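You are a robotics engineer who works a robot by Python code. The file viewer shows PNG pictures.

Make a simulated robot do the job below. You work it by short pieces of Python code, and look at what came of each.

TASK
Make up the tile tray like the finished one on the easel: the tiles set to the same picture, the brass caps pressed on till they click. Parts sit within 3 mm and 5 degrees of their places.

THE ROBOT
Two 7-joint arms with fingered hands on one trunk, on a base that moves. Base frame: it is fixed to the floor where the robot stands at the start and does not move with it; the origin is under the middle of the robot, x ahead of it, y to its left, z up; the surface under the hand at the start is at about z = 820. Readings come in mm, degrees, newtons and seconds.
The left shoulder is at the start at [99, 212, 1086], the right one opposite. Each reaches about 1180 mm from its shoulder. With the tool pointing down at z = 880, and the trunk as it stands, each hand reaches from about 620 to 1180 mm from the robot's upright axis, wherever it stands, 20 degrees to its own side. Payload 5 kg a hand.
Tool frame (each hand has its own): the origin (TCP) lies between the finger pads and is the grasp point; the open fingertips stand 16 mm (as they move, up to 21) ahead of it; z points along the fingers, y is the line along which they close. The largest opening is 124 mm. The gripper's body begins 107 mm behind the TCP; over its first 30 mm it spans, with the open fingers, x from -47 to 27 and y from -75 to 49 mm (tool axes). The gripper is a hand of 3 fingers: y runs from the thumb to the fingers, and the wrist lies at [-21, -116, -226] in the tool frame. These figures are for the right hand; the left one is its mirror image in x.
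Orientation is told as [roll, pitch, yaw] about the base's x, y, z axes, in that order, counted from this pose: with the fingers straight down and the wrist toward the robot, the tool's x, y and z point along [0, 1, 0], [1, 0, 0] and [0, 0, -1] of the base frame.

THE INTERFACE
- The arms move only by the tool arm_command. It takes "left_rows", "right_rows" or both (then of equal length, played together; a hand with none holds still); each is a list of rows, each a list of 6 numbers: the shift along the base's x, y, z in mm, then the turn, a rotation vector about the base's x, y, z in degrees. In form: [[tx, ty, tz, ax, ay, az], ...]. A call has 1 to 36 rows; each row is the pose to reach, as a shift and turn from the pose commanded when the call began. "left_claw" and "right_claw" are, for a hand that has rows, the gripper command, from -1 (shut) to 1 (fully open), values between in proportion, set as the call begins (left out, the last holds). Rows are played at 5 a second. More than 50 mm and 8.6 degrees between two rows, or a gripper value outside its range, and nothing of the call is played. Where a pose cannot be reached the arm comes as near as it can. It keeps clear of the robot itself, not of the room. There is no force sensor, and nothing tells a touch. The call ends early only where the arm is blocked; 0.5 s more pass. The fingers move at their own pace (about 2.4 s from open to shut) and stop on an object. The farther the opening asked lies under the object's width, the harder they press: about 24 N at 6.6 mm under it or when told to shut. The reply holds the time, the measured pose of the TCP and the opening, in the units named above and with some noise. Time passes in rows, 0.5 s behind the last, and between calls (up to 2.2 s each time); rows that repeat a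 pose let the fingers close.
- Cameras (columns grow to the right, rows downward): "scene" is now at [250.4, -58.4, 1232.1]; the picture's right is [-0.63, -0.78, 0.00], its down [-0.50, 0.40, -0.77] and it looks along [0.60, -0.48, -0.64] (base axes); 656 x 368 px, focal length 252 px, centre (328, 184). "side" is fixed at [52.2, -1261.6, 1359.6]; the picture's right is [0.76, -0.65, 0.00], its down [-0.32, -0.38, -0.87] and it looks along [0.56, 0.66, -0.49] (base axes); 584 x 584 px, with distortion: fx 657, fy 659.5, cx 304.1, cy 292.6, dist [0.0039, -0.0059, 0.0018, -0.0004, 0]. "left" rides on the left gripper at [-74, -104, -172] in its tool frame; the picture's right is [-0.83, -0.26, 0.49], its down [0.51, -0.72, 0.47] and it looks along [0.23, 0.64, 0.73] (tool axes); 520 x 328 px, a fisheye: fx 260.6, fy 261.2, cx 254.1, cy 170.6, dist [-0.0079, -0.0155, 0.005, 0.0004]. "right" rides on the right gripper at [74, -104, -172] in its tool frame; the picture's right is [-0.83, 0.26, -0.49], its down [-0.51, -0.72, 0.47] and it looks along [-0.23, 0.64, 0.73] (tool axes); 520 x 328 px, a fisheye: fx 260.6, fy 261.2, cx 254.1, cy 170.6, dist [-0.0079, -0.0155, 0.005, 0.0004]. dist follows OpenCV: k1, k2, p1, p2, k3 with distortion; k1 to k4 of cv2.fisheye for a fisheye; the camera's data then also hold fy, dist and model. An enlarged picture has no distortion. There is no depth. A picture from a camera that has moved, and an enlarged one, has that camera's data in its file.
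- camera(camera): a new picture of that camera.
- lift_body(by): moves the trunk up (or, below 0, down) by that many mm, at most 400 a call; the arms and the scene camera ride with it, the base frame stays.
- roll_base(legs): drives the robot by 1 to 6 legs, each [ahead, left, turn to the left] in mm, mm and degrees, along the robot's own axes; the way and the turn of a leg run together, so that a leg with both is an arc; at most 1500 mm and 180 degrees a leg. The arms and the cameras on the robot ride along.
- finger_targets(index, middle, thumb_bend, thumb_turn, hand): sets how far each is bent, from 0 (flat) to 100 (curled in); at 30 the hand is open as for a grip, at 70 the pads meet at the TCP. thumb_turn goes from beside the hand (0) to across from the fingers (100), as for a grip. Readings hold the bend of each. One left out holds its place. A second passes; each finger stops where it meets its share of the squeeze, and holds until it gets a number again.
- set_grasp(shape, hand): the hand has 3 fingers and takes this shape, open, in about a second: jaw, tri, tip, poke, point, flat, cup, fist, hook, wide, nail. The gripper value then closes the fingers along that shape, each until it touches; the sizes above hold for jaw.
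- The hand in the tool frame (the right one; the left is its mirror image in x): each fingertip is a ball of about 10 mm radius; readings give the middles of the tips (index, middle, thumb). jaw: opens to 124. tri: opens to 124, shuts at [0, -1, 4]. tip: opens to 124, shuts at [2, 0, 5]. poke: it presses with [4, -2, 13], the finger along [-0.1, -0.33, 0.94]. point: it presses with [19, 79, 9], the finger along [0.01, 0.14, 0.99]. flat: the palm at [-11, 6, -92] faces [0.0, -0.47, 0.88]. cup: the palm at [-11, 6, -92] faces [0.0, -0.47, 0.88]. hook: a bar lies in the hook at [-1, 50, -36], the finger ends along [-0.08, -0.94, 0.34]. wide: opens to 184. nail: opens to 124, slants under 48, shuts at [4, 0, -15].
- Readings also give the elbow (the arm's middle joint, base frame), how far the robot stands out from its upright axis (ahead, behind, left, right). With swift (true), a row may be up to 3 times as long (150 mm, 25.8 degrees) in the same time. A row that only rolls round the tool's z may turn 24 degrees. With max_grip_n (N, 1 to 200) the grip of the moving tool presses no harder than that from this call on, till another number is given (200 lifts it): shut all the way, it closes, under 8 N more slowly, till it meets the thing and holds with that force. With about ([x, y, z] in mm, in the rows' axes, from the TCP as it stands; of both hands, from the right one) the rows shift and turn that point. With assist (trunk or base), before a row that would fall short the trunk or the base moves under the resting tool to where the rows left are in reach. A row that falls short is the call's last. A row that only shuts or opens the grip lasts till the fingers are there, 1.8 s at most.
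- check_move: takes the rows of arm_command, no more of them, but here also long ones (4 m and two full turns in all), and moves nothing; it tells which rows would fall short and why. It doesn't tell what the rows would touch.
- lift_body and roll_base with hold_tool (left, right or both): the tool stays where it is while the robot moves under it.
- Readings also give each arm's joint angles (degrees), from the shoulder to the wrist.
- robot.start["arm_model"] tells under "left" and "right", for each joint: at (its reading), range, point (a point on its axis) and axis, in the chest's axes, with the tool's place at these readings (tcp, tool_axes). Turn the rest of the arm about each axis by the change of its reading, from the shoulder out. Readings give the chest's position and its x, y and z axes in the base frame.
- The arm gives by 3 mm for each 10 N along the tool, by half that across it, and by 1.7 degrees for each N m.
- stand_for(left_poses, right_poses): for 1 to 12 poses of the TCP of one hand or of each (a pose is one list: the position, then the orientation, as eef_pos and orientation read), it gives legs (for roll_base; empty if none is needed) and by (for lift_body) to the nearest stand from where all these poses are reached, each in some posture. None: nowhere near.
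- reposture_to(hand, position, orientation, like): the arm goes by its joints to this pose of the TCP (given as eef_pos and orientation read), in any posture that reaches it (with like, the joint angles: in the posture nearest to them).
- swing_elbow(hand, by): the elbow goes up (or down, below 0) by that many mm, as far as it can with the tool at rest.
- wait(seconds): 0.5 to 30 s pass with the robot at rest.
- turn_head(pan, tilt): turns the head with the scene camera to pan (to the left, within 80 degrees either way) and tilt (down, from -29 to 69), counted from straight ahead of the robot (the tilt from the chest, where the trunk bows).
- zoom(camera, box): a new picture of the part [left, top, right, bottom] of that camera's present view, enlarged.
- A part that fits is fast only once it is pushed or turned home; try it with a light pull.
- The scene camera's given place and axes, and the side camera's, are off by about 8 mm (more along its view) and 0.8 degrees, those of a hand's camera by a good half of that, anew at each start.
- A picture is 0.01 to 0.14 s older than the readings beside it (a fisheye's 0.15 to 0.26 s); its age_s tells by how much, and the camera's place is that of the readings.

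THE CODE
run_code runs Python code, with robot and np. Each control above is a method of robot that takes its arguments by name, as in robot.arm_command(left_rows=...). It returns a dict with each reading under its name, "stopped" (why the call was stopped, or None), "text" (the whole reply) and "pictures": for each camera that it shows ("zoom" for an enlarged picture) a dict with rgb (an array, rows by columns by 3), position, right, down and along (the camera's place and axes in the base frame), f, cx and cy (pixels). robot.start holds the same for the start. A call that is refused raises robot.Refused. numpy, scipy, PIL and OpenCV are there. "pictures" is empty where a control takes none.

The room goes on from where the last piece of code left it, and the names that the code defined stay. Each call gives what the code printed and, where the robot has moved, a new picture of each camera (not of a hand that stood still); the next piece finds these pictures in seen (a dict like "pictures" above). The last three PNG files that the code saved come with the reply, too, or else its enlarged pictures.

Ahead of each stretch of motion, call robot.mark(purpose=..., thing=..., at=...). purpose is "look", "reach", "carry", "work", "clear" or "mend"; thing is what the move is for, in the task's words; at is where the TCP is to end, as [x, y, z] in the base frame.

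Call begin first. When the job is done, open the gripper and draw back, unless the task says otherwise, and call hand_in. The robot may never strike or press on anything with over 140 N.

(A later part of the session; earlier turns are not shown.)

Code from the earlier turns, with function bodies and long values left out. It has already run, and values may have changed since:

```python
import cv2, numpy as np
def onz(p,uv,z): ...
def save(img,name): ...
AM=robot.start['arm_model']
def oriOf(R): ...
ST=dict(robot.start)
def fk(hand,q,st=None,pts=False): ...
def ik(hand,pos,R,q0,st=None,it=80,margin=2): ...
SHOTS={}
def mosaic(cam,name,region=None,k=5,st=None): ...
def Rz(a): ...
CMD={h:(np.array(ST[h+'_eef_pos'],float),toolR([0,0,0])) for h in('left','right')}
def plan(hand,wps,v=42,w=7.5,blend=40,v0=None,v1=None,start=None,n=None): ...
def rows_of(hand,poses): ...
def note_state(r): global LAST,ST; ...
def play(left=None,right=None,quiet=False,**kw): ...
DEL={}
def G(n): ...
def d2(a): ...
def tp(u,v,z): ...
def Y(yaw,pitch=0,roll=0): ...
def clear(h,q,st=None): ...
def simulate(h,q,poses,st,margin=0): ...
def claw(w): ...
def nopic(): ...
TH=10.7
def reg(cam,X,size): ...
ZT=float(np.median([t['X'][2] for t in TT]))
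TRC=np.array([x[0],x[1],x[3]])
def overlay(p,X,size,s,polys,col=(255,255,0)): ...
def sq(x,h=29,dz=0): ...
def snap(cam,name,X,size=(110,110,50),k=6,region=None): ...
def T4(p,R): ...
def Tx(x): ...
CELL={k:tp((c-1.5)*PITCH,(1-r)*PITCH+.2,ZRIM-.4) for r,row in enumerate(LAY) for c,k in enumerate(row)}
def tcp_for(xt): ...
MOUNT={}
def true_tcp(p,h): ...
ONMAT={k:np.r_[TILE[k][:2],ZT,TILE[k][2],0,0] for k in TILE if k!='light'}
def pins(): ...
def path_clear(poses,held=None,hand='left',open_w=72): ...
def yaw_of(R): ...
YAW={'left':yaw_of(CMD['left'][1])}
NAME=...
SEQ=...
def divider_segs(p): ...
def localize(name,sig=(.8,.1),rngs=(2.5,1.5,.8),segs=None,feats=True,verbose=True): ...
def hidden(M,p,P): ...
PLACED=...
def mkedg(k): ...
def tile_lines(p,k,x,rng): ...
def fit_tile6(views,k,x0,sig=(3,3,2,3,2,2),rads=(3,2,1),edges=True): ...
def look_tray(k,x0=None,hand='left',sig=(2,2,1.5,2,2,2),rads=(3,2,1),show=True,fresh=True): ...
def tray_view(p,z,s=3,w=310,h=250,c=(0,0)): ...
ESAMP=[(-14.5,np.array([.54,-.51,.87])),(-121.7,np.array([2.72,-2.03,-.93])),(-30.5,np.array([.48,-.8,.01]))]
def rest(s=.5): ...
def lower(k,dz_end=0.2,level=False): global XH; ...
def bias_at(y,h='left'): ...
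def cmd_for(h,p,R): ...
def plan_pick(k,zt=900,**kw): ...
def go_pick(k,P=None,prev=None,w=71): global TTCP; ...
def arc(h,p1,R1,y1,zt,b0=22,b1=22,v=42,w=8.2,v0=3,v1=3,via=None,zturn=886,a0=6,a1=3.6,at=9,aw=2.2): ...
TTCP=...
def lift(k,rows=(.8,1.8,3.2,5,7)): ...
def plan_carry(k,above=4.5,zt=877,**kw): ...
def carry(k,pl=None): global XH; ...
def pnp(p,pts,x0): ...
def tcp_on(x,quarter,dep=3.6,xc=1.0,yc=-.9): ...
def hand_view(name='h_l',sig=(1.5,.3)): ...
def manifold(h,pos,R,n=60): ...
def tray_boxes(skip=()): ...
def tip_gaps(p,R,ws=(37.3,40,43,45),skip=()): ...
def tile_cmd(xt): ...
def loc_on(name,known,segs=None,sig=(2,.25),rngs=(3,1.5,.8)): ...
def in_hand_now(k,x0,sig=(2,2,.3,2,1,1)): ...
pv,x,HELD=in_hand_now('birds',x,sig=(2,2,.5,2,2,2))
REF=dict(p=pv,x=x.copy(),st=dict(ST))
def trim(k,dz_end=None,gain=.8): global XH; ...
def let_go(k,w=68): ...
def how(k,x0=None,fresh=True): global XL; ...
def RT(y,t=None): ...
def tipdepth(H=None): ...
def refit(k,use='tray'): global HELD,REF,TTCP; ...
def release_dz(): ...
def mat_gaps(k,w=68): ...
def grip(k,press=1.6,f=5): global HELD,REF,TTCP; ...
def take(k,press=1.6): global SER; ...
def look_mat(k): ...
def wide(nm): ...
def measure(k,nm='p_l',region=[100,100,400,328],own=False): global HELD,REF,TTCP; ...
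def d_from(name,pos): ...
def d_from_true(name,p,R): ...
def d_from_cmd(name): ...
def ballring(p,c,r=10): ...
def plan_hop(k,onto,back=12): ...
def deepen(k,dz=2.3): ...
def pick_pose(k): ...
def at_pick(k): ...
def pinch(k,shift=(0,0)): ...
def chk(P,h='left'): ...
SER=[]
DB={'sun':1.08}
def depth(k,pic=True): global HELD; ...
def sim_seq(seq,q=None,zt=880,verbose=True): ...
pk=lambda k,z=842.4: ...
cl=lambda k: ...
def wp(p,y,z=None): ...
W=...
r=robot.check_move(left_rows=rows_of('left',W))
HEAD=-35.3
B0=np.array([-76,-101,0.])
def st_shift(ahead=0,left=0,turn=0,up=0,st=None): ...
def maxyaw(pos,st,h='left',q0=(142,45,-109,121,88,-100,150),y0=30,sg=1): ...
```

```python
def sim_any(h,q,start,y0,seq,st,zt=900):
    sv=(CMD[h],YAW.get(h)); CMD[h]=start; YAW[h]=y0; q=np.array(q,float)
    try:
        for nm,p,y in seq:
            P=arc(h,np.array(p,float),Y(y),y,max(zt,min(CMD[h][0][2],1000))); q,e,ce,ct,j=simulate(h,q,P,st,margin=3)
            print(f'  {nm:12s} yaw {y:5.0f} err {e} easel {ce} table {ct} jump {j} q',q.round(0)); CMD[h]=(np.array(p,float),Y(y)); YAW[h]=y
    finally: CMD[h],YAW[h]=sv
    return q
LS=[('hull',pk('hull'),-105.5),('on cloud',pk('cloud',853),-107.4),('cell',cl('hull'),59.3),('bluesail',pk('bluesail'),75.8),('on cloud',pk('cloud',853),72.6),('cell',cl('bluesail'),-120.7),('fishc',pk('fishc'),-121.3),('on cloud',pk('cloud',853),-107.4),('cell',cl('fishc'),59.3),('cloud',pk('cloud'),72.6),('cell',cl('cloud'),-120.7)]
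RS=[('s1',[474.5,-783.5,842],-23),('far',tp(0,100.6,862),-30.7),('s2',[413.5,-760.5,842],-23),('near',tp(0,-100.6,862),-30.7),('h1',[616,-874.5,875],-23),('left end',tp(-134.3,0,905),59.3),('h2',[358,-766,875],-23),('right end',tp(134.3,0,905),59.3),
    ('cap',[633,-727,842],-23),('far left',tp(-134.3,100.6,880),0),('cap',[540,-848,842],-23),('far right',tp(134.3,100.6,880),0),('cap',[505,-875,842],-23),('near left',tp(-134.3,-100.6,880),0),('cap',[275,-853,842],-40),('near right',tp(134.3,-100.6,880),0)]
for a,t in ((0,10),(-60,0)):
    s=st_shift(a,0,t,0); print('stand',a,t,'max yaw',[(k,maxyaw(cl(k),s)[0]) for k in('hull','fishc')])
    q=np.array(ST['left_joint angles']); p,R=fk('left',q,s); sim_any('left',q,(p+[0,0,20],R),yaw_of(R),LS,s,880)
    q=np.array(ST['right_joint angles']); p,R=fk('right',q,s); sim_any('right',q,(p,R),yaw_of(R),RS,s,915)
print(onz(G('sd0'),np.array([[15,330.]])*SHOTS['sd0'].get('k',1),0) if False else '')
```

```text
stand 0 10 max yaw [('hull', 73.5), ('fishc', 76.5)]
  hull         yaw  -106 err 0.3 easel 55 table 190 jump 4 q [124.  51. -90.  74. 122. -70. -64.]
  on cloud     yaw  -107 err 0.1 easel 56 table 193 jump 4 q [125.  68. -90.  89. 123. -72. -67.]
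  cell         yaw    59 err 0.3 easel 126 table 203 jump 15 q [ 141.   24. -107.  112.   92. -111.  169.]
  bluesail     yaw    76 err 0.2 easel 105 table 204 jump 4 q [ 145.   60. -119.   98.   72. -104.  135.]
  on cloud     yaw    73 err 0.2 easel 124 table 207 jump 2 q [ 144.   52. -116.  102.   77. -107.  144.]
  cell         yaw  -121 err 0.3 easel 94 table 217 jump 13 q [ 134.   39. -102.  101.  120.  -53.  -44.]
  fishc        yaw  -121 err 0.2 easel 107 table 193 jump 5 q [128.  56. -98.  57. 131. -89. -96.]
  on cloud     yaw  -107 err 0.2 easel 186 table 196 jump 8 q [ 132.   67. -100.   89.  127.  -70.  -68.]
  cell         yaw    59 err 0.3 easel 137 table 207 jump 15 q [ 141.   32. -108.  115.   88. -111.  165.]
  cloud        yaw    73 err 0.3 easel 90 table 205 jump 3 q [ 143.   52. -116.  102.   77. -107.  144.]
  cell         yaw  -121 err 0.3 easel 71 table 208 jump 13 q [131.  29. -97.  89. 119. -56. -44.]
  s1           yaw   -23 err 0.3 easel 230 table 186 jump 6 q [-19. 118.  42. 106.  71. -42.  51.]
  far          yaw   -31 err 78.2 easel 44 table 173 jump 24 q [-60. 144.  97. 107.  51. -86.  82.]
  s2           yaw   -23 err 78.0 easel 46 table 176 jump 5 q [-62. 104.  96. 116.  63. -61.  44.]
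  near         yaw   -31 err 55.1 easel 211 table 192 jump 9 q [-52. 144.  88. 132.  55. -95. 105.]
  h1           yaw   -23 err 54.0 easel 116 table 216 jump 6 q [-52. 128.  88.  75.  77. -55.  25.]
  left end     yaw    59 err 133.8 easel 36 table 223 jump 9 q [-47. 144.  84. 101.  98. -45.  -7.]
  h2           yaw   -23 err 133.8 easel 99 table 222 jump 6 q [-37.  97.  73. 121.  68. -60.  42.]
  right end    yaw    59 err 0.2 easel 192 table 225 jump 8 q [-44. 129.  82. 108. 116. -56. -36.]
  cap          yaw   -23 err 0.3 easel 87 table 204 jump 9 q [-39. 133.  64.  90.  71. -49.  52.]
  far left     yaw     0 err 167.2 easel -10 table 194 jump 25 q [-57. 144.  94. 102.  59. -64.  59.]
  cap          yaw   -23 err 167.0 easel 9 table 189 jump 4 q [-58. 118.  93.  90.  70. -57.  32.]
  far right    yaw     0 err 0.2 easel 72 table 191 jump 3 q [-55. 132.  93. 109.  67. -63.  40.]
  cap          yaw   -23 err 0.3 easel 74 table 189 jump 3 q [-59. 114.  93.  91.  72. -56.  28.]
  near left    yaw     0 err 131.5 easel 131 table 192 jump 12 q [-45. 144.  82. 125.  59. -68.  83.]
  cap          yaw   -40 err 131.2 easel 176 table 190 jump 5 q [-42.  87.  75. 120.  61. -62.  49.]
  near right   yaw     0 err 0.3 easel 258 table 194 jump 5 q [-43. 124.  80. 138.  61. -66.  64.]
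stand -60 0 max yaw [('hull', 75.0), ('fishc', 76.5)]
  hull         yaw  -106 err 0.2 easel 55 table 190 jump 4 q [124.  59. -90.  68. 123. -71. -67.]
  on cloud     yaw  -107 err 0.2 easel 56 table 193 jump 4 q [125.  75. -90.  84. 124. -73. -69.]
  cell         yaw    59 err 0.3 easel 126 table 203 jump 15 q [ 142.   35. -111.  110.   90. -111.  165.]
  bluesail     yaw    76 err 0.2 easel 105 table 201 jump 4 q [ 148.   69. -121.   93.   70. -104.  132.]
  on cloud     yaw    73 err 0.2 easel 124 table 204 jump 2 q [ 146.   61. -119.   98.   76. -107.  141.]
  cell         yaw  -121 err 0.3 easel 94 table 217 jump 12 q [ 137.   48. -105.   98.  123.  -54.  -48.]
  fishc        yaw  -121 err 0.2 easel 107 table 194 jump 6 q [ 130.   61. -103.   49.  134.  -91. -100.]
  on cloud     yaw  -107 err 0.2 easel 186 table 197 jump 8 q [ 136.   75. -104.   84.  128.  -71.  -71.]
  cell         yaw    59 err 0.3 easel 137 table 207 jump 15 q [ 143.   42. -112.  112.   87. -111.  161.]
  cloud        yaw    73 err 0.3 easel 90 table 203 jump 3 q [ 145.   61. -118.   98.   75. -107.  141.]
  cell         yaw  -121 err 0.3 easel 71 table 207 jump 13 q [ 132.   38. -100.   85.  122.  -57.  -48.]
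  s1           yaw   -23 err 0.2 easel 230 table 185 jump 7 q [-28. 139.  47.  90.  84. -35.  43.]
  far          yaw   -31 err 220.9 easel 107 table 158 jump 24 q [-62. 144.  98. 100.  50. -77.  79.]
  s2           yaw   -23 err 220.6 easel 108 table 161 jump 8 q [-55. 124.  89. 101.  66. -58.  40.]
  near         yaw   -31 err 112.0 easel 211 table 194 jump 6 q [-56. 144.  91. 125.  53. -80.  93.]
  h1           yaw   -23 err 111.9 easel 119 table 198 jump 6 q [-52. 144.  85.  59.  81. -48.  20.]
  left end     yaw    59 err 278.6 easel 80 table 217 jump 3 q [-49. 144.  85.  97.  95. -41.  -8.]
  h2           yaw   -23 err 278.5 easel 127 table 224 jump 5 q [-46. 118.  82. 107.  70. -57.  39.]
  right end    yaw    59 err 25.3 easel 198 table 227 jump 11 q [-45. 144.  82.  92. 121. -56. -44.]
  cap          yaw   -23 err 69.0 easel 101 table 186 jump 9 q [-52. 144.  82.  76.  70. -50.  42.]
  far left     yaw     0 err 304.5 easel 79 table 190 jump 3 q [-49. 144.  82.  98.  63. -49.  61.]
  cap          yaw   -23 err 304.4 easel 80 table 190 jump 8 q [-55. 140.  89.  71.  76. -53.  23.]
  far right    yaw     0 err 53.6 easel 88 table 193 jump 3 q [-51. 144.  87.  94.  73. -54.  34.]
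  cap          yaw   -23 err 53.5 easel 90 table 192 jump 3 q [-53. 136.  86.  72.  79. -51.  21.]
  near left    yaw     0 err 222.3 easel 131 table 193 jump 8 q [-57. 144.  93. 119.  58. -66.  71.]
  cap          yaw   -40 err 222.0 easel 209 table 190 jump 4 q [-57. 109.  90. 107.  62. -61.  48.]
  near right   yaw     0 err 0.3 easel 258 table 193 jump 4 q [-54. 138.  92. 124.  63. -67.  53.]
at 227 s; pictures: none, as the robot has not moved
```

```python
print(AM['right']['range'],AM['right']['at'],ST['right_joint angles'],ST['right_eef_pos'],ST['right_orientation'])
for a,t in ((0,10),(0,0),(-60,0)):
    s=st_shift(a,0,t,0); print('stand',a,t)
    p0=np.array([474.5,-783.5,900.]); q,e=ik('right',p0,Y(-23),[135,70,-100,105,60,-65,60],s); print(q.round(),e, fk('right',q,s,True)[2][3].round())
    sim_any('right',q,(p0,Y(-23)),-23,RS,s,915)
```

```text
[[-66.0, 170.0], [-23.0, 147.0], [-147.0, 147.0], [2.0, 144.0], [-164.0, 164.0], [-115.0, 115.0], [-172.0, 172.0]] [19.3, 81.33, 66.82, 124.03, 92.86, -103.33, 26.79] [12.9, 91.0, 57.5, 123.0, 95.1, -84.4, 23.8] [131.8, -776.2, 1110.6] [-0.2, 0.1, -23.6]
stand 0 10
[137.  69. -99. 106.  71. -60.  41.] 0.006237710063817607 [ -80. -813. 1124.]
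  s1           yaw   -23 err 0.3 easel 230 table 194 jump 1 q [ 133.   69. -101.  106.   66.  -56.   44.]
  far          yaw   -31 err 0.3 easel 37 table 198 jump 5 q [ 133.   27. -100.  103.   58.  -78.   87.]
  s2           yaw   -23 err 0.3 easel 37 table 194 jump 5 q [ 134.   76. -102.  116.   64.  -57.   46.]
  near         yaw   -31 err 0.3 easel 211 table 197 jump 6 q [135.  28. -99. 130.  58. -92. 109.]
  h1           yaw   -23 err 0.3 easel 116 table 222 jump 7 q [131.  52. -98.  75.  79. -53.  26.]
  left end     yaw    59 err 0.2 easel 36 table 226 jump 3 q [129.  22. -89.  94. 102. -56. -15.]
  h2           yaw   -23 err 0.3 easel 128 table 221 jump 6 q [135.  83. -99. 121.  68. -60.  42.]
  right end    yaw    59 err 0.2 easel 192 table 221 jump 8 q [131.  52. -92. 108. 113. -59. -34.]
  cap          yaw   -23 err 0.3 easel 87 table 199 jump 9 q [ 135.   48. -107.   90.   68.  -53.   50.]
  far left     yaw     0 err 0.3 easel -10 table 202 jump 3 q [ 137.   17. -102.   92.   68.  -58.   60.]
  cap          yaw   -23 err 0.3 easel 4 table 197 jump 4 q [ 136.   61. -107.   90.   75.  -50.   35.]
  far right    yaw     0 err 0.2 easel 72 table 200 jump 3 q [ 139.   47. -104.  109.   71.  -53.   44.]
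  cap          yaw   -23 err 0.3 easel 74 table 197 jump 3 q [ 137.   65. -107.   91.   76.  -49.   31.]
  near left    yaw     0 err 0.3 easel 131 table 200 jump 4 q [ 140.   18. -101.  119.   60.  -71.   85.]
  cap          yaw   -40 err 0.2 easel 194 table 190 jump 5 q [ 145.   93. -112.  120.   61.  -62.   49.]
  near right   yaw     0 err 0.3 easel 258 table 193 jump 5 q [ 143.   55. -106.  138.   61.  -63.   66.]
stand 0 0
[135.  54. -98. 101.  72. -58.  41.] 0.019693166233114102 [ -81. -807. 1136.]
  s1           yaw   -23 err 0.3 easel 230 table 195 jump 1 q [ 131.   54. -100.  101.   67.  -54.   43.]
  far          yaw   -31 err 0.3 easel 37 table 199 jump 5 q [133.  14. -99.  96.  59. -75.  84.]
  s2           yaw   -23 err 0.3 easel 37 table 195 jump 5 q [ 133.   61. -101.  111.   65.  -56.   47.]
  near         yaw   -31 err 0.3 easel 211 table 199 jump 6 q [136.  16. -99. 124.  58. -89. 106.]
  h1           yaw   -23 err 0.3 easel 116 table 223 jump 7 q [130.  36. -96.  67.  81. -53.  23.]
  left end     yaw    59 err 0.2 easel 36 table 221 jump 4 q [127.   9. -86.  87. 103. -58. -20.]
  h2           yaw   -23 err 0.3 easel 128 table 223 jump 6 q [133.  68. -97. 116.  68. -59.  43.]
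  right end    yaw    59 err 0.2 easel 192 table 226 jump 8 q [128.  37. -88. 101. 113. -61. -35.]
  cap          yaw   -23 err 0.2 easel 87 table 200 jump 9 q [ 134.   33. -106.   83.   71.  -52.   47.]
  far left     yaw     0 err 0.3 easel -10 table 203 jump 3 q [ 136.    4. -101.   85.   71.  -56.   55.]
  cap          yaw   -23 err 0.3 easel 4 table 198 jump 4 q [ 134.   46. -105.   84.   77.  -48.   33.]
  far right    yaw     0 err 0.2 easel 72 table 201 jump 3 q [ 137.   33. -103.  102.   74.  -51.   42.]
  cap          yaw   -23 err 0.2 easel 74 table 198 jump 3 q [ 134.   50. -106.   85.   79.  -48.   30.]
  near left    yaw     0 err 0.2 easel 131 table 201 jump 4 q [ 140.    6. -100.  113.   62.  -67.   81.]
  cap          yaw   -40 err 0.3 easel 194 table 196 jump 5 q [ 143.   77. -112.  116.   62.  -58.   54.]
  near right   yaw     0 err 0.3 easel 258 table 199 jump 4 q [ 142.   42. -105.  132.   62.  -59.   66.]
stand -60 0
[134.  49. -98.  90.  75. -56.  35.] 0.13069566090467538 [ -83. -766. 1136.]
  s1           yaw   -23 err 0.2 easel 230 table 195 jump 1 q [ 131.   48. -100.   90.   72.  -52.   37.]
  far          yaw   -31 err 0.3 easel 37 table 199 jump 5 q [ 133.   12. -100.   86.   61.  -71.   78.]
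  s2           yaw   -23 err 0.3 easel 37 table 196 jump 5 q [ 132.   55. -101.  101.   68.  -53.   42.]
  near         yaw   -31 err 0.3 easel 211 table 199 jump 6 q [ 136.   17. -100.  117.   58.  -84.   99.]
  h1           yaw   -23 err 0.2 easel 116 table 221 jump 8 q [128.  28. -93.  49.  86. -53.  11.]
  left end     yaw    59 err 0.3 easel 36 table 210 jump 4 q [125.   6. -84.  76. 105. -62. -28.]
  h2           yaw   -23 err 0.2 easel 128 table 212 jump 6 q [131.  63. -96. 107.  70. -58.  39.]
  right end    yaw    59 err 0.2 easel 192 table 215 jump 8 q [126.  33. -86.  91. 114. -66. -42.]
  cap          yaw   -23 err 0.3 easel 87 table 198 jump 8 q [ 132.   28. -104.   70.   77.  -50.   38.]
  far left     yaw     0 err 0.3 easel -10 table 201 jump 3 q [ 135.    2. -101.   74.   76.  -53.   45.]
  cap          yaw   -23 err 0.3 easel 4 table 196 jump 4 q [ 132.   39. -103.   71.   83.  -48.   24.]
  far right    yaw     0 err 0.3 easel 72 table 199 jump 3 q [ 136.   30. -102.   92.   79.  -50.   33.]
  cap          yaw   -23 err 0.2 easel 74 table 196 jump 3 q [ 132.   43. -103.   72.   84.  -47.   21.]
  near left    yaw     0 err 0.3 easel 131 table 199 jump 4 q [ 139.    7. -101.  106.   64.  -63.   74.]
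  cap          yaw   -40 err 0.3 easel 194 table 198 jump 4 q [ 141.   70. -111.  107.   64.  -55.   51.]
  near right   yaw     0 err 0.3 easel 258 table 201 jump 4 q [ 141.   41. -105.  124.   65.  -56.   59.]
at 227 s; pictures: none, as the robot has not moved
```

```python
p,R=CMD['left']; q,e=ik('left',p+[0,0,35],R,ST['left_joint angles'],ST)
print([ (t,np.round(clear('left',q,st_shift(0,0,t))),np.round(clear('right',np.array(ST['right_joint angles']),st_shift(0,0,t)))) for t in(0,3,6,10,12)])
```

```text
[(0, array([ 58., 223.]), array([565., 239.])), (3, array([ 77., 223.]), array([526., 239.])), (6, array([101., 223.]), array([488., 239.])), (10, array([128., 223.]), array([438., 239.])), (12, array([139., 223.]), array([413., 239.]))]
at 227 s; pictures: none, as the robot has not moved
```

```python
p,R=CMD['left']; y=YAW['left']; R1=RT(y)
robot.mark(purpose='clear',thing=NAME['sun'],at=(p+[0,0,38]).round().tolist())
play(left=plan('left',[(p+[0,0,38],R1)],v=20,v0=4,v1=6),quiet=True)
ST_OLD=dict(ST); CMD_OLD={h:(CMD[h][0].copy(),CMD[h][1].copy()) for h in CMD}
robot.mark(purpose='reach',thing=NAME['hull'],at=[697,-190,900])
r=robot.roll_base(legs=[[0,0,10]]); note_state(r); print(r['text'][:1500]); print(r['stopped'])
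```

```text
t: 230.2
left_eef_pos: [697.7, -191.9, 901.2]
left_orientation: [0.4, -0.4, -110.6]
left_gripper_width: 66.7
left_shape: jaw
left_bend: [48.0, 49.0, 49.0, 100.0]
left_fingertips: [[-9.1, 43.0, 5.3], [15.5, 42.9, 3.8], [-0.1, -44.9, 3.5]]
left_joint angles: [129.1, 59.4, -90.2, 96.3, 120.9, -68.0, -53.4]
left_elbow: [520.0, 284.6, 1107.0]
right_eef_pos: [246.1, -729.4, 1109.6]
right_orientation: [-0.3, 0.2, -13.6]
right_gripper_width: 123.6
right_shape: jaw
right_bend: [30.0, 30.0, 30.0, 97.0]
right_fingertips: [[8.5, 70.9, 4.0], [-16.3, 71.4, 4.6], [0.1, -71.4, 1.7]]
right_joint angles: [12.9, 90.9, 57.5, 123.0, 95.1, -84.3, 23.8]
right_elbow: [-254.2, -780.1, 1118.9]
trunk travel left (down, up): [-280.0, 283.0]
robot x, y, heading: [-77.0, -100.6, -25.4]
stands out: [807.0, 296.0, 686.0, 769.0]
chest position: [-1.1, -136.7, 1103.7]
chest axes: [[0.7312, -0.3485, -0.5865], [0.43, 0.9028, -0.0005], [0.5296, -0.2518, 0.81]]
head pan, tilt: [20.0, 38.0]
None
at 230 s; pictures: scene, right, left, side
```

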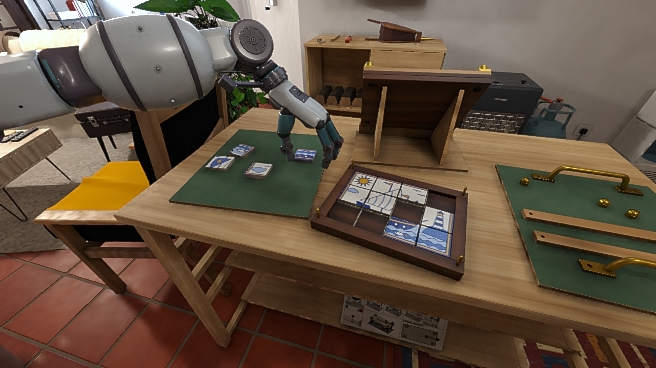

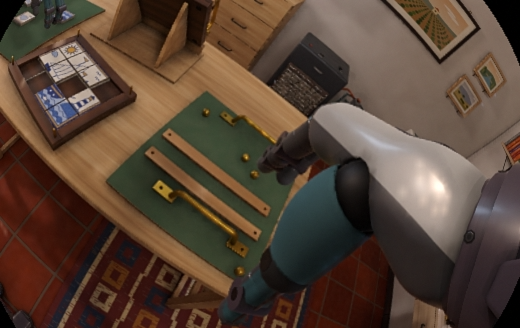

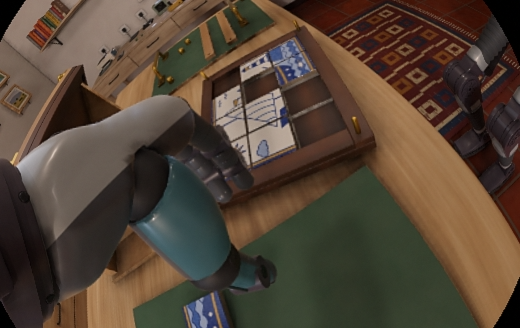

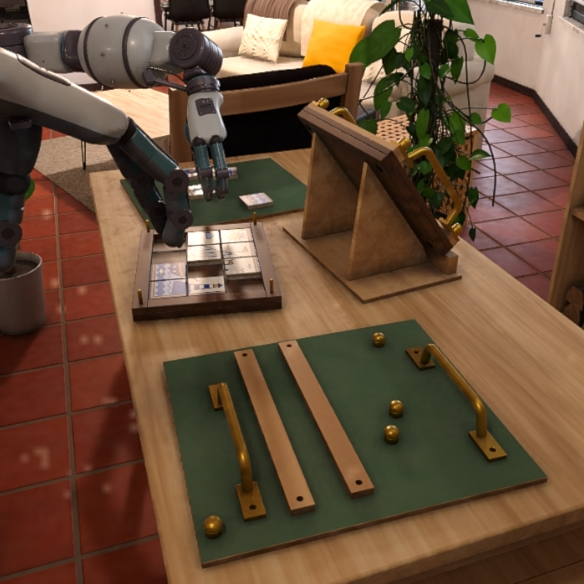

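```python
def Tch(s): 
    U,_,Vt=np.linalg.svd(np.array(s['chest axes']).T); return T4(np.array(s['chest position']),U@Vt)
D=Tch(ST)@np.linalg.inv(Tch(ST_OLD)); print(D.round(4))
ang=np.degrees(np.arctan2(D[1,0],D[0,0])); Rm=Rz(ang); c0=np.array(ST_OLD['chest position']); c1=np.array(ST['chest position']); c1[2]=c0[2]
for h in CMD:
    p,R=CMD_OLD[h]; CMD[h]=(Rm@(p-c0)+c1,Rm@R); print(h,CMD[h][0].round(1),oriOf(CMD[h][1]).round(1),'reading',ST[h+'_eef_pos'],'old reading-cmd',(np.array(ST_OLD[h+'_eef_pos'])-p).round(1))
YAW['left']+=ang; YAW['right']=yaw_of(CMD['right'][1]); HEAD=-25.47; B0=np.array([-77,-100.6,0])
c=np.r_[TRC[:2],850]
snap('side','h_sd',c,(350,350,30)); localize('h_sd',(.05,.005))
snap('scene','h_sc',c,(370,370,40)); d0=DEL['h_sc'].copy(); localize('h_sc',(3,.2),rngs=(5,2.5,1.5,.8))
snap('left','h_l',None,region=[190,10,400,220]); DEL['h_l']=d_from_cmd('h_l'); pv=localize('h_l',(3,.25),rngs=(5,2.5,1.5,.8))
print('true-cmd',(true_tcp(pv,'left')[0]-CMD['left'][0]).round(2),'model',bias_at(YAW['left']-ang))
save(np.hstack([overlay(G(n),c,360,1.7,[sq(x) for x in PLACED.values()]) for n in('h_sc','h_l')]),'a.png')
```

```text
[[  0.98  -0.17   0.   -17.42]
 [  0.17   0.98   0.    11.42]
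 [ -0.    -0.     1.    -0.44]
 [  0.     0.     0.     1.  ]]
left [ 698.5 -190.6  900.3] [   0.    -0.4 -110.5] reading [697.7, -191.9, 901.2] old reading-cmd [-0.9 -1.1  1.8]
right [ 246.3 -728.8 1109.6] [ -0.2   0.1 -13.7] reading [246.1, -729.4, 1109.6] old reading-cmd [ 0.1 -1.2  1. ]
  h_sd d [-0.02  0.01  0.02  0.   -0.01 -0.  ] rim [76 33 51 87 56 13 47 70] div 0 of 0 feats 95
  h_sc d [ 0.89  0.66 -0.14  0.07 -0.07 -0.02] rim [76 95 70 96 29 74 42 62] div 0 of 18 feats 149
  h_l d [ 1.95 -3.    1.34  0.03 -0.3   0.18] rim [74 30 12 96 52 20 17 47] div 18 of 18 feats 119
true-cmd [-0.59 -3.22 -0.38] model (array([ 2.19, -1.37, -0.55]), array([ 0.85, -1.39, -0.7 ,  1.15]))
at 230 s; pictures: a.png
```

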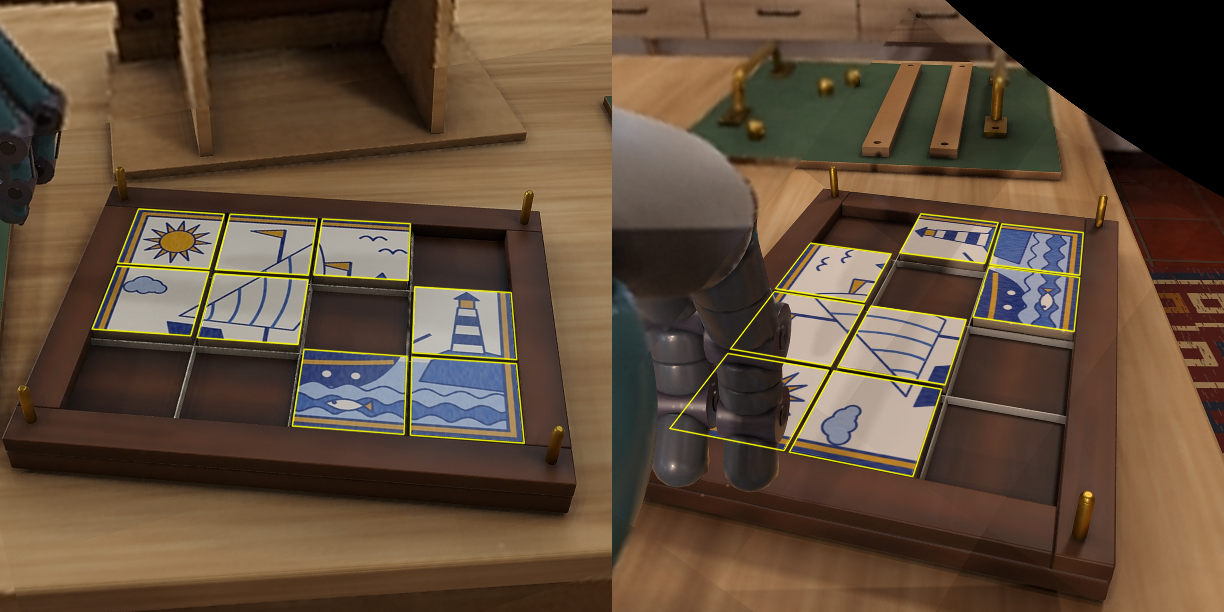

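```python
DSC=DEL['h_sc'].copy()
def snap(cam,name,X,size=(110,110,50),k=6,region=None):
    rg=region or reg(cam,X,size); M=mosaic(cam,name,rg,k=k); M['reg']=rg
    DEL[name]={'side':DEL['sd0'],'scene':DSC}.get(cam,np.zeros(6)).copy()
    return G(name)
ESAMP_OLD=list(ESAMP); ESAMP=[(y,e+[-1.2,-1.5,0]) for y,e in ESAMP]
SEQ.update(hull=(-105,90),bluesail=(76,-90),fishc=(-121,90),cloud=(73,-90))
P=arc('left',*cmd_for('left',pick_pose('hull')[0]+[0,0,1],pick_pose('hull')[1]),pick_pose('hull')[2],CMD['left'][0][2]+.01,b0=0.01,b1=35)
print(np.array([np.r_[p,yaw_of(R)] for p,R in P]).round(1),simulate('left',np.array(ST['left_joint angles']),P,ST),path_clear(P))
if chk(P): go_pick('hull',P,w=68)
```

```text
[[ 701.9 -190.3  900.3 -110.5]
 [ 711.9 -189.5  900.3 -110.4]
 [ 730.7 -188.1  900.3 -109.8]
 [ 758.2 -185.9  900.3 -108.1]
 [ 784.8 -183.8  900.3 -106.5]
 [ 803.4 -182.4  897.4 -105.7]
 [ 815.  -181.5  888.9 -105.5]
 [ 819.6 -181.1  875.1 -105.5]
 [ 819.7 -181.1  862.2 -105.5]
 [ 819.7 -181.1  852.9 -105.5]
 [ 819.7 -181.1  847.1 -105.5]
 [ 819.7 -181.1  844.  -105.5]] (array([124.39,  51.99, -90.42,  74.33, 122.68, -69.57, -64.33]), 0.3, 58, 191, 5) 61.6
every row is in reach
t=233.0 left pos [818.1, -183.7, 843.8] ori [0.3, -0.3, -105.6] w 66.7 | err [-1.6 -2.6 -0.2] [-0.  -0.3 -0.1] q [124, 52, -89, 75, 122, -70, -64]
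  p_l d [ 1.63 -0.12  0.11  0.05 -0.15  0.04] {'hull': 73, 'cloud': 94}
true tcp - wanted [-0.98  0.23  0.54] ori [   0.1   -0.5 -105.5] true - cmd [-0.04 -2.29 -1.01] tile [ 0.39 -1.02 -1.62  0.08] in hand [0.99 1.18 6.04] [[-9.1, 43.0, 5.3], [15.5, 42.9, 3.8], [-0.1, -44.9, 3.5]]
at 234 s; pictures: scene, left, side, a.png
```

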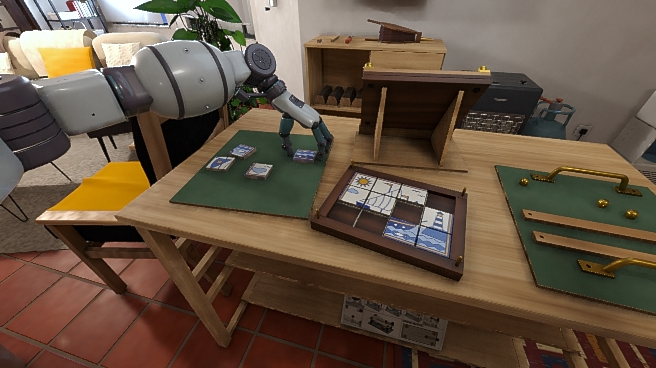

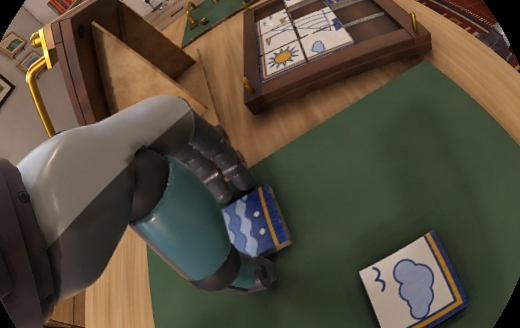

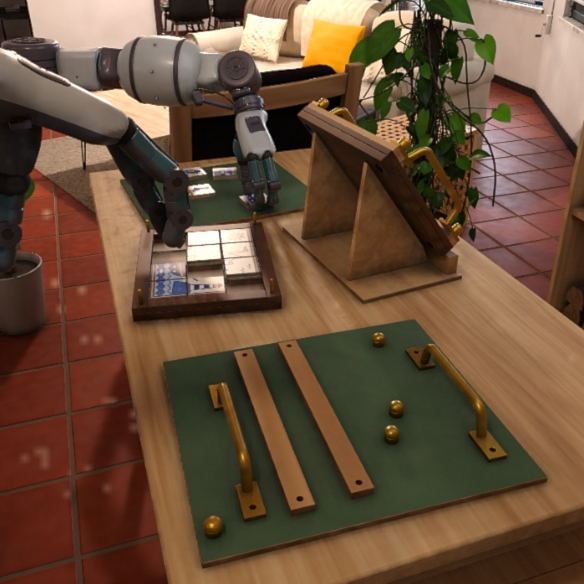

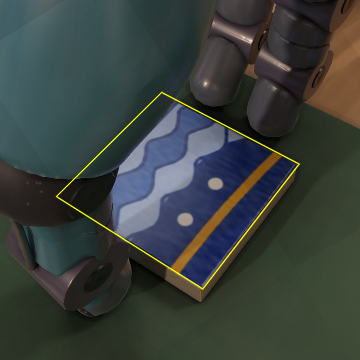

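```python
pinch('hull',shift=(0,.3))
```

```text
t=235.5 left pos [818.1, -183.5, 844.0] ori [0.3, -0.2, -105.6] w 53.2 | err [-1.5 -2.1  1. ] [ 0.1 -0.3 -0.1] q [124, 52, -89, 75, 122, -70, -64]
  p_l d [ 1.16 -0.18 -0.21 -0.01  0.01 -0.02] {'cloud': 94}
tcp [ 819.5  -183.21  842.06] -cmd [-0.14 -1.84 -0.95] [  -0.02   -0.34 -105.48] tile [ 0.39 -0.57 -2.29  0.1 ] ['71/71'] in hand [1.11 0.88 5.81] [-1.14 -1.18 -2.35] [[-9.7, 36.1, 4.7], [14.5, 37.3, 4.9], [-0.7, -37.9, 4.9]] [818.1, -183.5, 844.0]
at 236 s; pictures: scene, left, side, n.png
```

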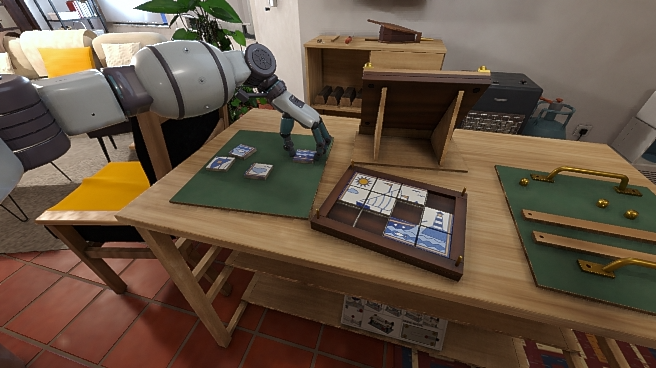

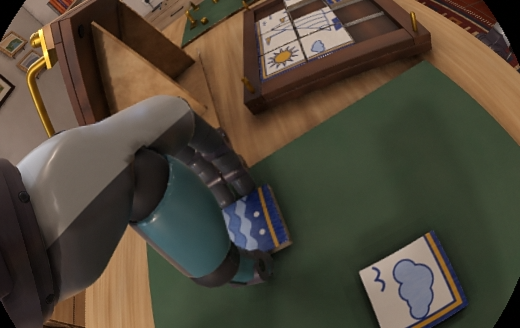

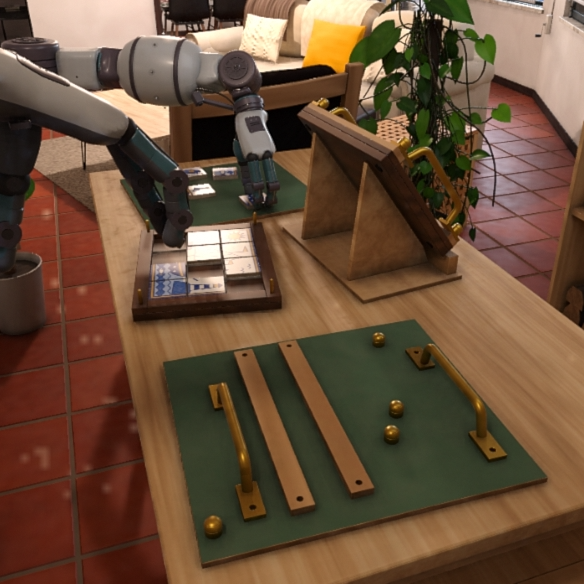

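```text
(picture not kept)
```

```python
DB['hull']=1.6
def fixH(k):
    r=HELD[:3,3]-MOUNT['left'][0]; HELD[:3,3]-=DB[k]*r/r[2]; print('corrected',HELD[:3,3].round(2))
def hop(k,onto,back=10):
    global SER
    SER=[]; hp=plan_hop(k,onto,back); print(len(hp[0]),'rows',simulate('left',np.array(ST['left_joint angles']),hp[0],ST))
    robot.mark(purpose='carry',thing=NAME[k],at=hp[0][-1][0].round().tolist())
    play(left=hp[0]); YAW['left']=hp[2]; d=depth(k); print(tipdepth()); return d
fixH('hull'); hop('hull','cloud')
```

```text
corrected [ 0.42 -0.08  4.21]
15 rows (array([123.62,  66.8 , -88.76,  86.78, 123.29, -72.76, -67.49]), 0.2, 58, 191, 3)
t=238.8 left pos [763.6, -59.0, 855.0] ori [0.0, -0.4, -107.3] w 44.0 | err [-3.  -0.5  0.5] [-0.   0.   0.1] q [124, 67, -89, 88, 123, -72, -67]
t=238.8 in hand [ 0.36  1.26 10.92] change [-0.84 -0.2  -5.11 -9.57  4.08  1.21] ['4/7'] [[-8.2, 31.8, 4.3], [14.4, 32.7, 4.9], [0.0, -33.1, 4.4]] {'middle': (13.5, 16.1), 'index': (-3.5, 23.3), 'thumb': None, 'kn': (1.9, 15.4)}
[ 0.45  0.42 -0.75]
at 239 s; pictures: scene, left, side, a.png
```

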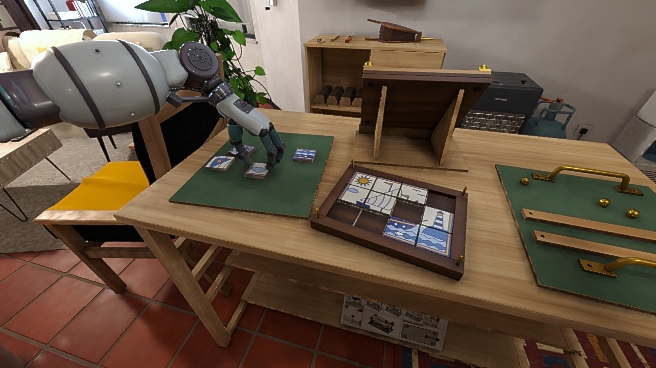

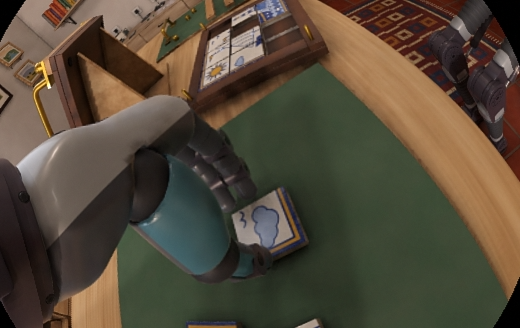

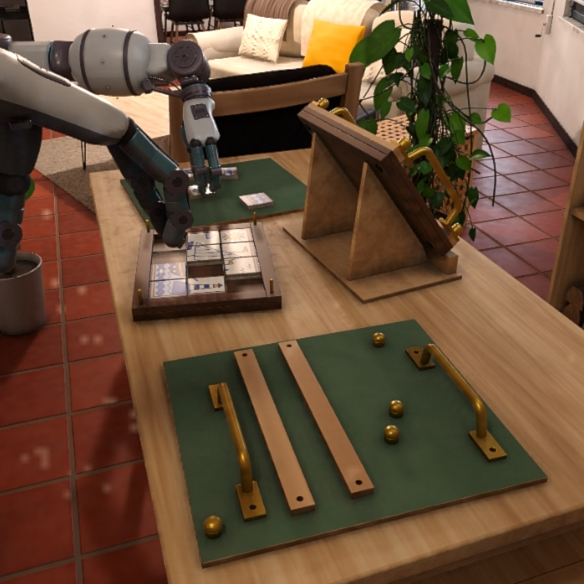

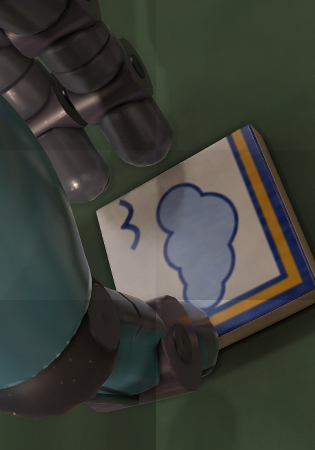

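```python
def remeasure(ks):
    c=np.mean([ONMAT[k][:3] for k in ONMAT],0); V=[snap('scene','t_sc',c,(300,340,30)),snap('side','t_sd',c,(300,340,30))]
    for k in ks:
        x,inf=fit_tile6(V,k,ONMAT[k],(4,4,.05,4,.1,.1),(6,3,2,1)); print(k,'moved',(x-ONMAT[k])[:4].round(2),inf['nf'],inf['ne']); yield k,x
NEW=dict(remeasure(list(ONMAT)))
snap('left','p_l',None,region=[180,20,400,328]); DEL['p_l']=d_from_cmd('p_l')
pv=loc_on('p_l',{'cloud':ONMAT['cloud']},sig=(3,.25),rngs=(6,4,3,1.5,.8)); tpos,tR=true_tcp(pv,'left'); print('true-cmd (cloud)',(tpos-CMD['left'][0]).round(2),tpos.round(1))
x,inf=fit_tile6([pv],'cloud',ONMAT['cloud'],sig=(3,3,3,3,.1,.1),rads=(3,2,1)); print((x-ONMAT['cloud']).round(2),inf['nf'])
E_CLOUD=tpos-CMD['left'][0]
DEL['p_l']=d_from_cmd('p_l'); pt=localize('p_l',(3,.15),rngs=(5,2.5,1.5,.8)); print('true-cmd (tray)',(true_tcp(pt,'left')[0]-CMD['left'][0]).round(2))
save(np.hstack([overlay(G('t_sc'),ONMAT[k][:3],110,3,[sq(NEW[k])]) for k in ONMAT]),'a.png')
```

```text
fishc moved [ 0.3   0.63 -0.03  0.19] ['43/43', '43/63'] [[9, 7, 10, 13], [2, 1, 12, 12]]
hull moved [0.32 0.41 0.1  0.15] ['110/110', '18/103'] [[14, 8, 10, 11], [0, 9, 14, 0]]
bluesail moved [ 0.2   0.45 -0.05  0.07] ['90/90', '10/18'] [[14, 11, 12, 14], [4, 1, 4, 1]]
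cloud moved [ 0.29  0.26 -0.04 -0.13] ['95/95', '40/45'] [[12, 14, 6, 11], [2, 1, 12, 1]]
  p_l d [ 0.28 -2.27 -1.6   0.04 -0.06 -0.06] {'cloud': 91}
true-cmd (cloud) [-0.95 -2.69  1.68] [765.6 -61.2 856.2]
[ 0.15 -0.36 -0.72 -0.18 -0.01 -0.03] ['91/91']
  p_l d [ 0.84 -2.57 -2.71 -0.12 -0.2  -0.11] rim [12 88 26 22  0 61 48  1] div 18 of 18 feats 26
true-cmd (tray) [-0.83 -1.64  2.41]
at 239 s; pictures: a.png
```

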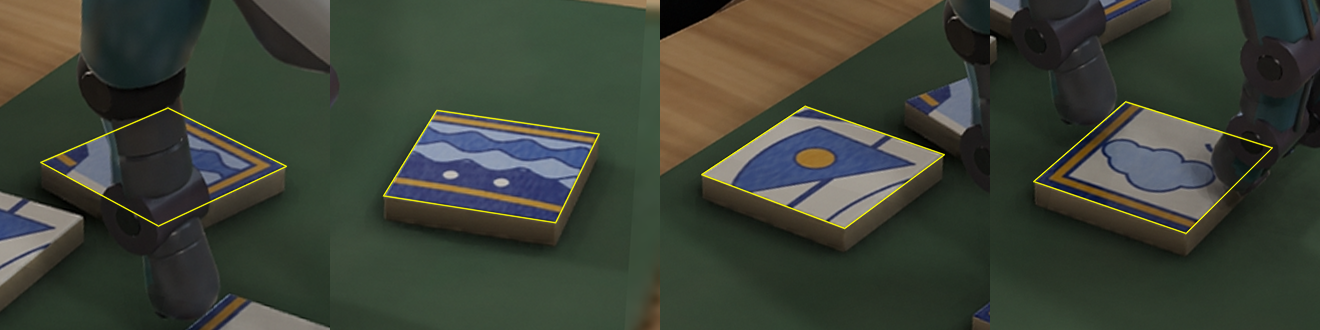

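```python
DB.clear(); DEPC=4.15
def see_tile(k,region=[200,120,330,300],nm='p_l',zguess=None):
    """the tile in the hand's frame, from the hand camera alone (tile level on the mat)"""
    global HELD,REF,TTCP
    snap('left',nm,None,region=region); DEL[nm]=d_from_cmd(nm); q=G(nm)
    x,inf=fit_tile6([q],k,ONMAT[k] if zguess is None else zguess,sig=(6,6,6,3,.15,.15),rads=(6,4,3,2,1))
    tpos,tR=true_tcp(q,'left'); HELD=np.linalg.inv(T4(tpos,tR))@Tx(x); REF=dict(p=q,x=x.copy(),st=dict(ST))
    x0=ONMAT[k] if zguess is None else zguess
    tpos=tpos-(x[:3]-x0[:3]); TTCP=(tpos,tR); tp_=np.array(ST['left_fingertips'])
    print(k,'in hand',HELD[:3,3].round(2),'yaw off',round((x[3]-yaw_of(tR)+45)%90-45,2),inf['nf'],'true-cmd',(tpos-CMD['left'][0]).round(2),'span',round((tp_[0,1]+tp_[1,1])/2-tp_[2,1],1),tp_.tolist())
    return q,x
def at_pick(k):
    q,x=see_tile(k); return TTCP[0],TTCP[1],overlay(q,x[:3],120,3,[sq(x)])
def pinch(k,press=1.1):
    p,R=CMD['left']; y=YAW['left']; c=p[2]-float(np.clip(HELD[2,3]-DEPC,-1,4))
    q=p+d2(y+90)*np.clip(HELD[0,3]-.7,-3,3)+d2(y)*np.clip(HELD[1,3]+.2,-2,2)
    robot.mark(purpose='reach',thing=NAME[k],at=pick_pose(k)[0].round().tolist())
    play(left=[(np.r_[q[:2],c+d],R) for d in(.2,-.5*press,-press,-press,-press,-.5*press)],left_claw=claw(44),max_grip_n=5)
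    see_tile(k); nopic()
ZC=842.65
q,x=see_tile('cloud',region=[200,120,340,300])
e=TTCP[0]-CMD['left'][0]; dz_=e[2]-bias_at(YAW['left'])[0][2]; ESAMP=[(y,ee+[0,0,dz_*.9]) for y,ee in ESAMP]; ESAMP.append((YAW['left'],e))
SEQ['cloud']=(-107,90); g=pick_pose('cloud'); p,R=CMD['left']; tgt=g[0]-e+[0,0,.7]
P=[(p,R),((p+np.r_[tgt[:2],p[2]])/2,R)]+[(np.r_[tgt[:2],tgt[2]+d],g[1]) for d in (11,6,2.2,0)]
print(np.array([a for a,b in P]).round(1))
go_pick('cloud',P,w=68)
```

```text
cloud in hand [-8.77 -0.89 18.49] yaw off -0.24 ['92/92'] true-cmd [-1.12 -2.32  2.52] span 65.4 [[-8.2, 31.8, 4.3], [14.4, 32.7, 4.9], [0.0, -33.1, 4.4]]
[[766.6 -58.5 854.5]
 [762.8 -56.8 854.5]
 [759.  -55.1 851.8]
 [759.  -55.1 846.8]
 [759.  -55.1 843. ]
 [759.  -55.1 840.8]]
t=241.0 left pos [757.2, -55.9, 843.0] ori [0.1, -0.3, -107.2] w 66.2 | err [-1.8 -0.8  2.2] [ 0.  -0.1  0.2] q [123, 68, -89, 89, 123, -71, -67]
cloud in hand [-0.51  0.87  4.05] yaw off -0.25 ['90/90'] true-cmd [-0.94 -1.72  1.76] span 89.6 [[-8.6, 44.1, 5.2], [14.9, 43.8, 4.6], [-0.1, -45.6, 2.2]]
at 241 s; pictures: scene, left, side, a.png
```

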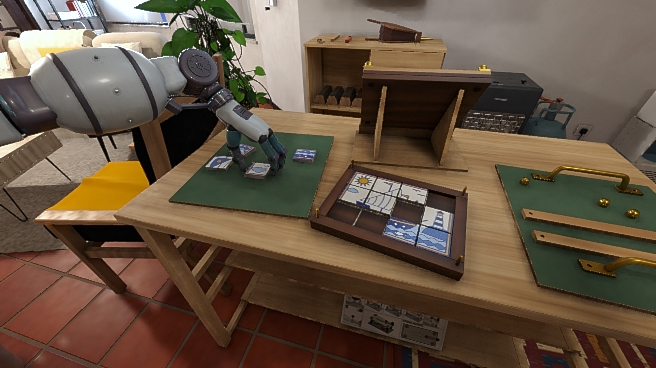

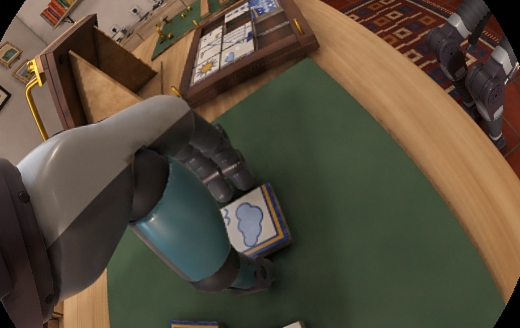

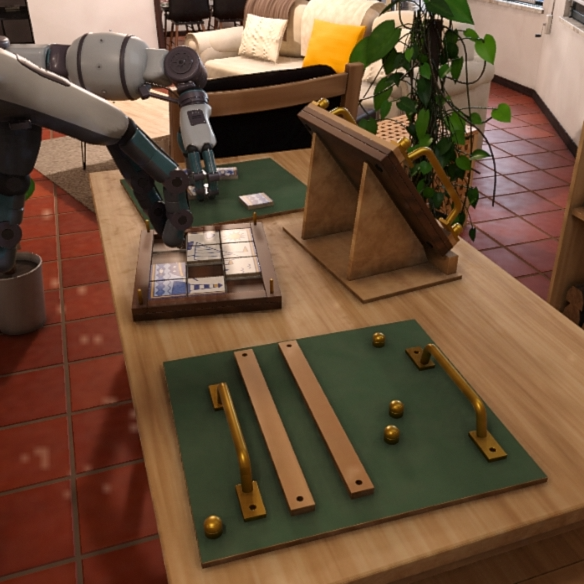

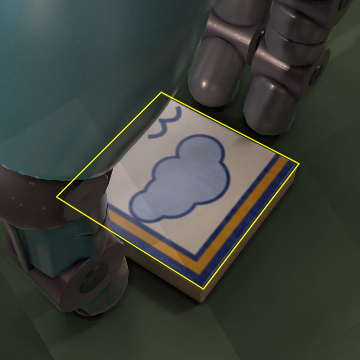

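```python
DEPC=4.0
pinch('cloud',press=1.1); SER=[]; D0=HELD[2,3]; TT0=(TTCP[0].copy(),TTCP[1]); C0=CMD['left'][0].copy()
d=lift('cloud',rows=(.4,.9,1.7,3.2,5.5)); print(d,tipdepth())
```

```text
t=242.8 left pos [756.3, -56.0, 844.2] ori [0.2, 0.0, -107.3] w 53.6 | err [-1.2 -0.3  4. ] [ 0.3 -0.3  0.1] q [123, 68, -89, 89, 122, -72, -67]
cloud in hand [-0.47 -2.1   4.46] yaw off 0.5 ['86/86'] true-cmd [-0.38 -3.88  2.79] span 75.2 [[-9.5, 34.3, 4.7], [16.2, 34.5, 4.2], [1.6, -40.8, 3.1]]
t=244.2 in hand [-0.73 -1.69  4.63] change [-0.36 -0.32 -0.17  0.85 -0.26  0.71] ['83/83'] [[-9.5, 34.3, 4.7], [16.2, 34.5, 4.2], [0.0, -40.2, 4.0]] {'middle': (1.1, -0.4), 'index': (-1.4, -4.5), 'thumb': (1.7, -10.1), 'kn': (-2.3, -5.4)}
4.630812540875468 [ 0.45  0.54 -1.65]
at 244 s; pictures: scene, left, side, n.png, a.png
```

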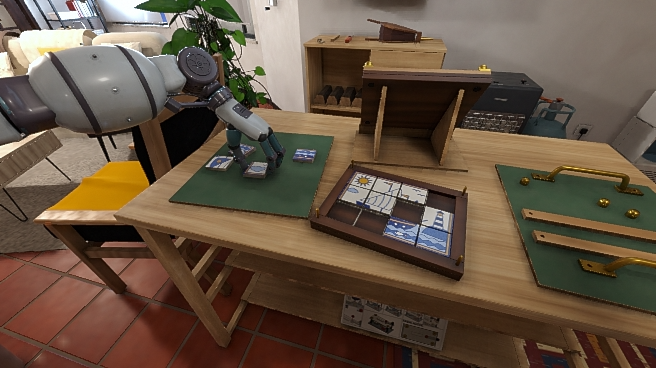

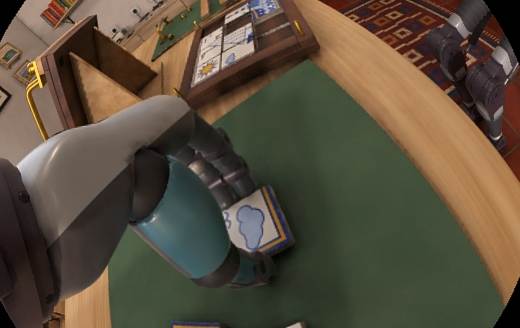

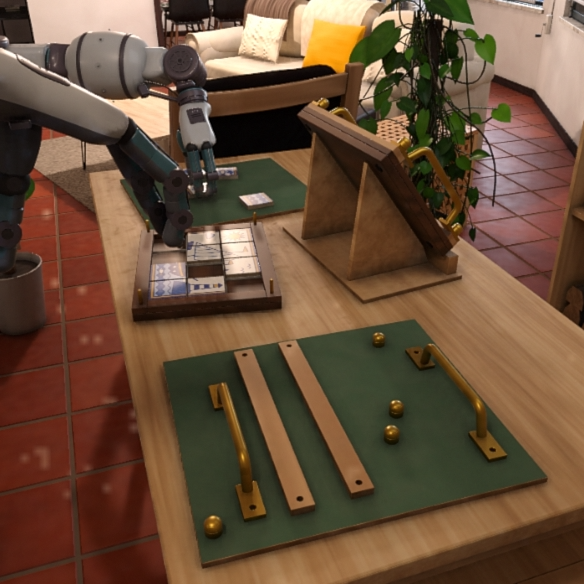

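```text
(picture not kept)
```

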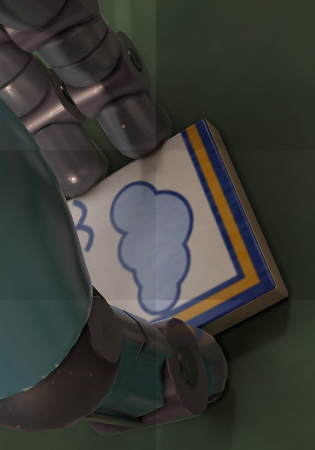

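```python
def plan_hop(k,onto,back=10,b=None,zlift=4.5):
    xo=ONMAT[onto]; y0=YAW['left']; y1=xo[3]+90*round((y0-xo[3])/90); ex=d2(y1+90); s=np.sign((ONMAT[k][:3]-xo[:3])@ex)
    yk=ONMAT[k][3]; yk=xo[3]+90*round((yk+(y1-y0)-xo[3])/90)
    xt=np.r_[(xo[:3]+ex*s*back)[:2],ZT+TH,yk,0,0]; p1,R1=tcp_for(xt); y1=y0+((yaw_of(R1)-y0+180)%360-180)
    p1=p1-(bias_at(y1)[0] if b is None else np.array(b))+[0,0,.2]
    P=arc('left',p1,RT(y1),y1,p1[2]+zlift,v=30,w=6,v0=3,v1=1.5,a0=3,a1=2,at=6,aw=1.8,b0=3,b1=3,zturn=p1[2]+2)
    return P,xt,y1
def hop(k,onto,**kw):
    hp=plan_hop(k,onto,**kw); print(len(hp[0]),'rows to',hp[0][-1][0].round(1),round(hp[2],1),simulate('left',np.array(ST['left_joint angles']),hp[0],ST))
    robot.mark(purpose='carry',thing=NAME[k],at=hp[0][-1][0].round().tolist())
    play(left=hp[0]); YAW['left']=hp[2]; d=depth(k); print(tipdepth()); return d
for k in('hull','fishc','bluesail'): ONMAT[k][:2]+=(NEW[k][:2]-ONMAT[k][:2])*.3
hop('cloud','hull',b=(-.5,-1.6,1.2))
```

```text
13 rows to [ 811.1 -181.3  852.9] -106.8 (array([124.19,  52.53, -88.67,  75.84, 121.97, -71.04, -63.81]), 0.2, 60, 195, 3)
t=247.2 left pos [809.3, -182.3, 853.3] ori [0.4, -0.3, -106.9] w 52.3 | err [-1.8 -1.   0.4] [-0.1 -0.4 -0.1] q [125, 52, -90, 76, 122, -70, -64]
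t=247.2 in hand [-0.56 -1.76  4.07] change [-0.18 -0.29  0.39  0.21 -0.44 -0.15] ['84/84'] [[-8.1, 34.5, 4.7], [15.9, 33.8, 5.0], [0.7, -39.3, 4.4]] {'middle': (-1.5, -0.2), 'index': (-9.8, 1.6), 'thumb': (-5.3, -6.4), 'kn': (-4.8, -1.0)}
[ 0.43  0.58 -0.53]
at 247 s; pictures: scene, left, side, a.png
```

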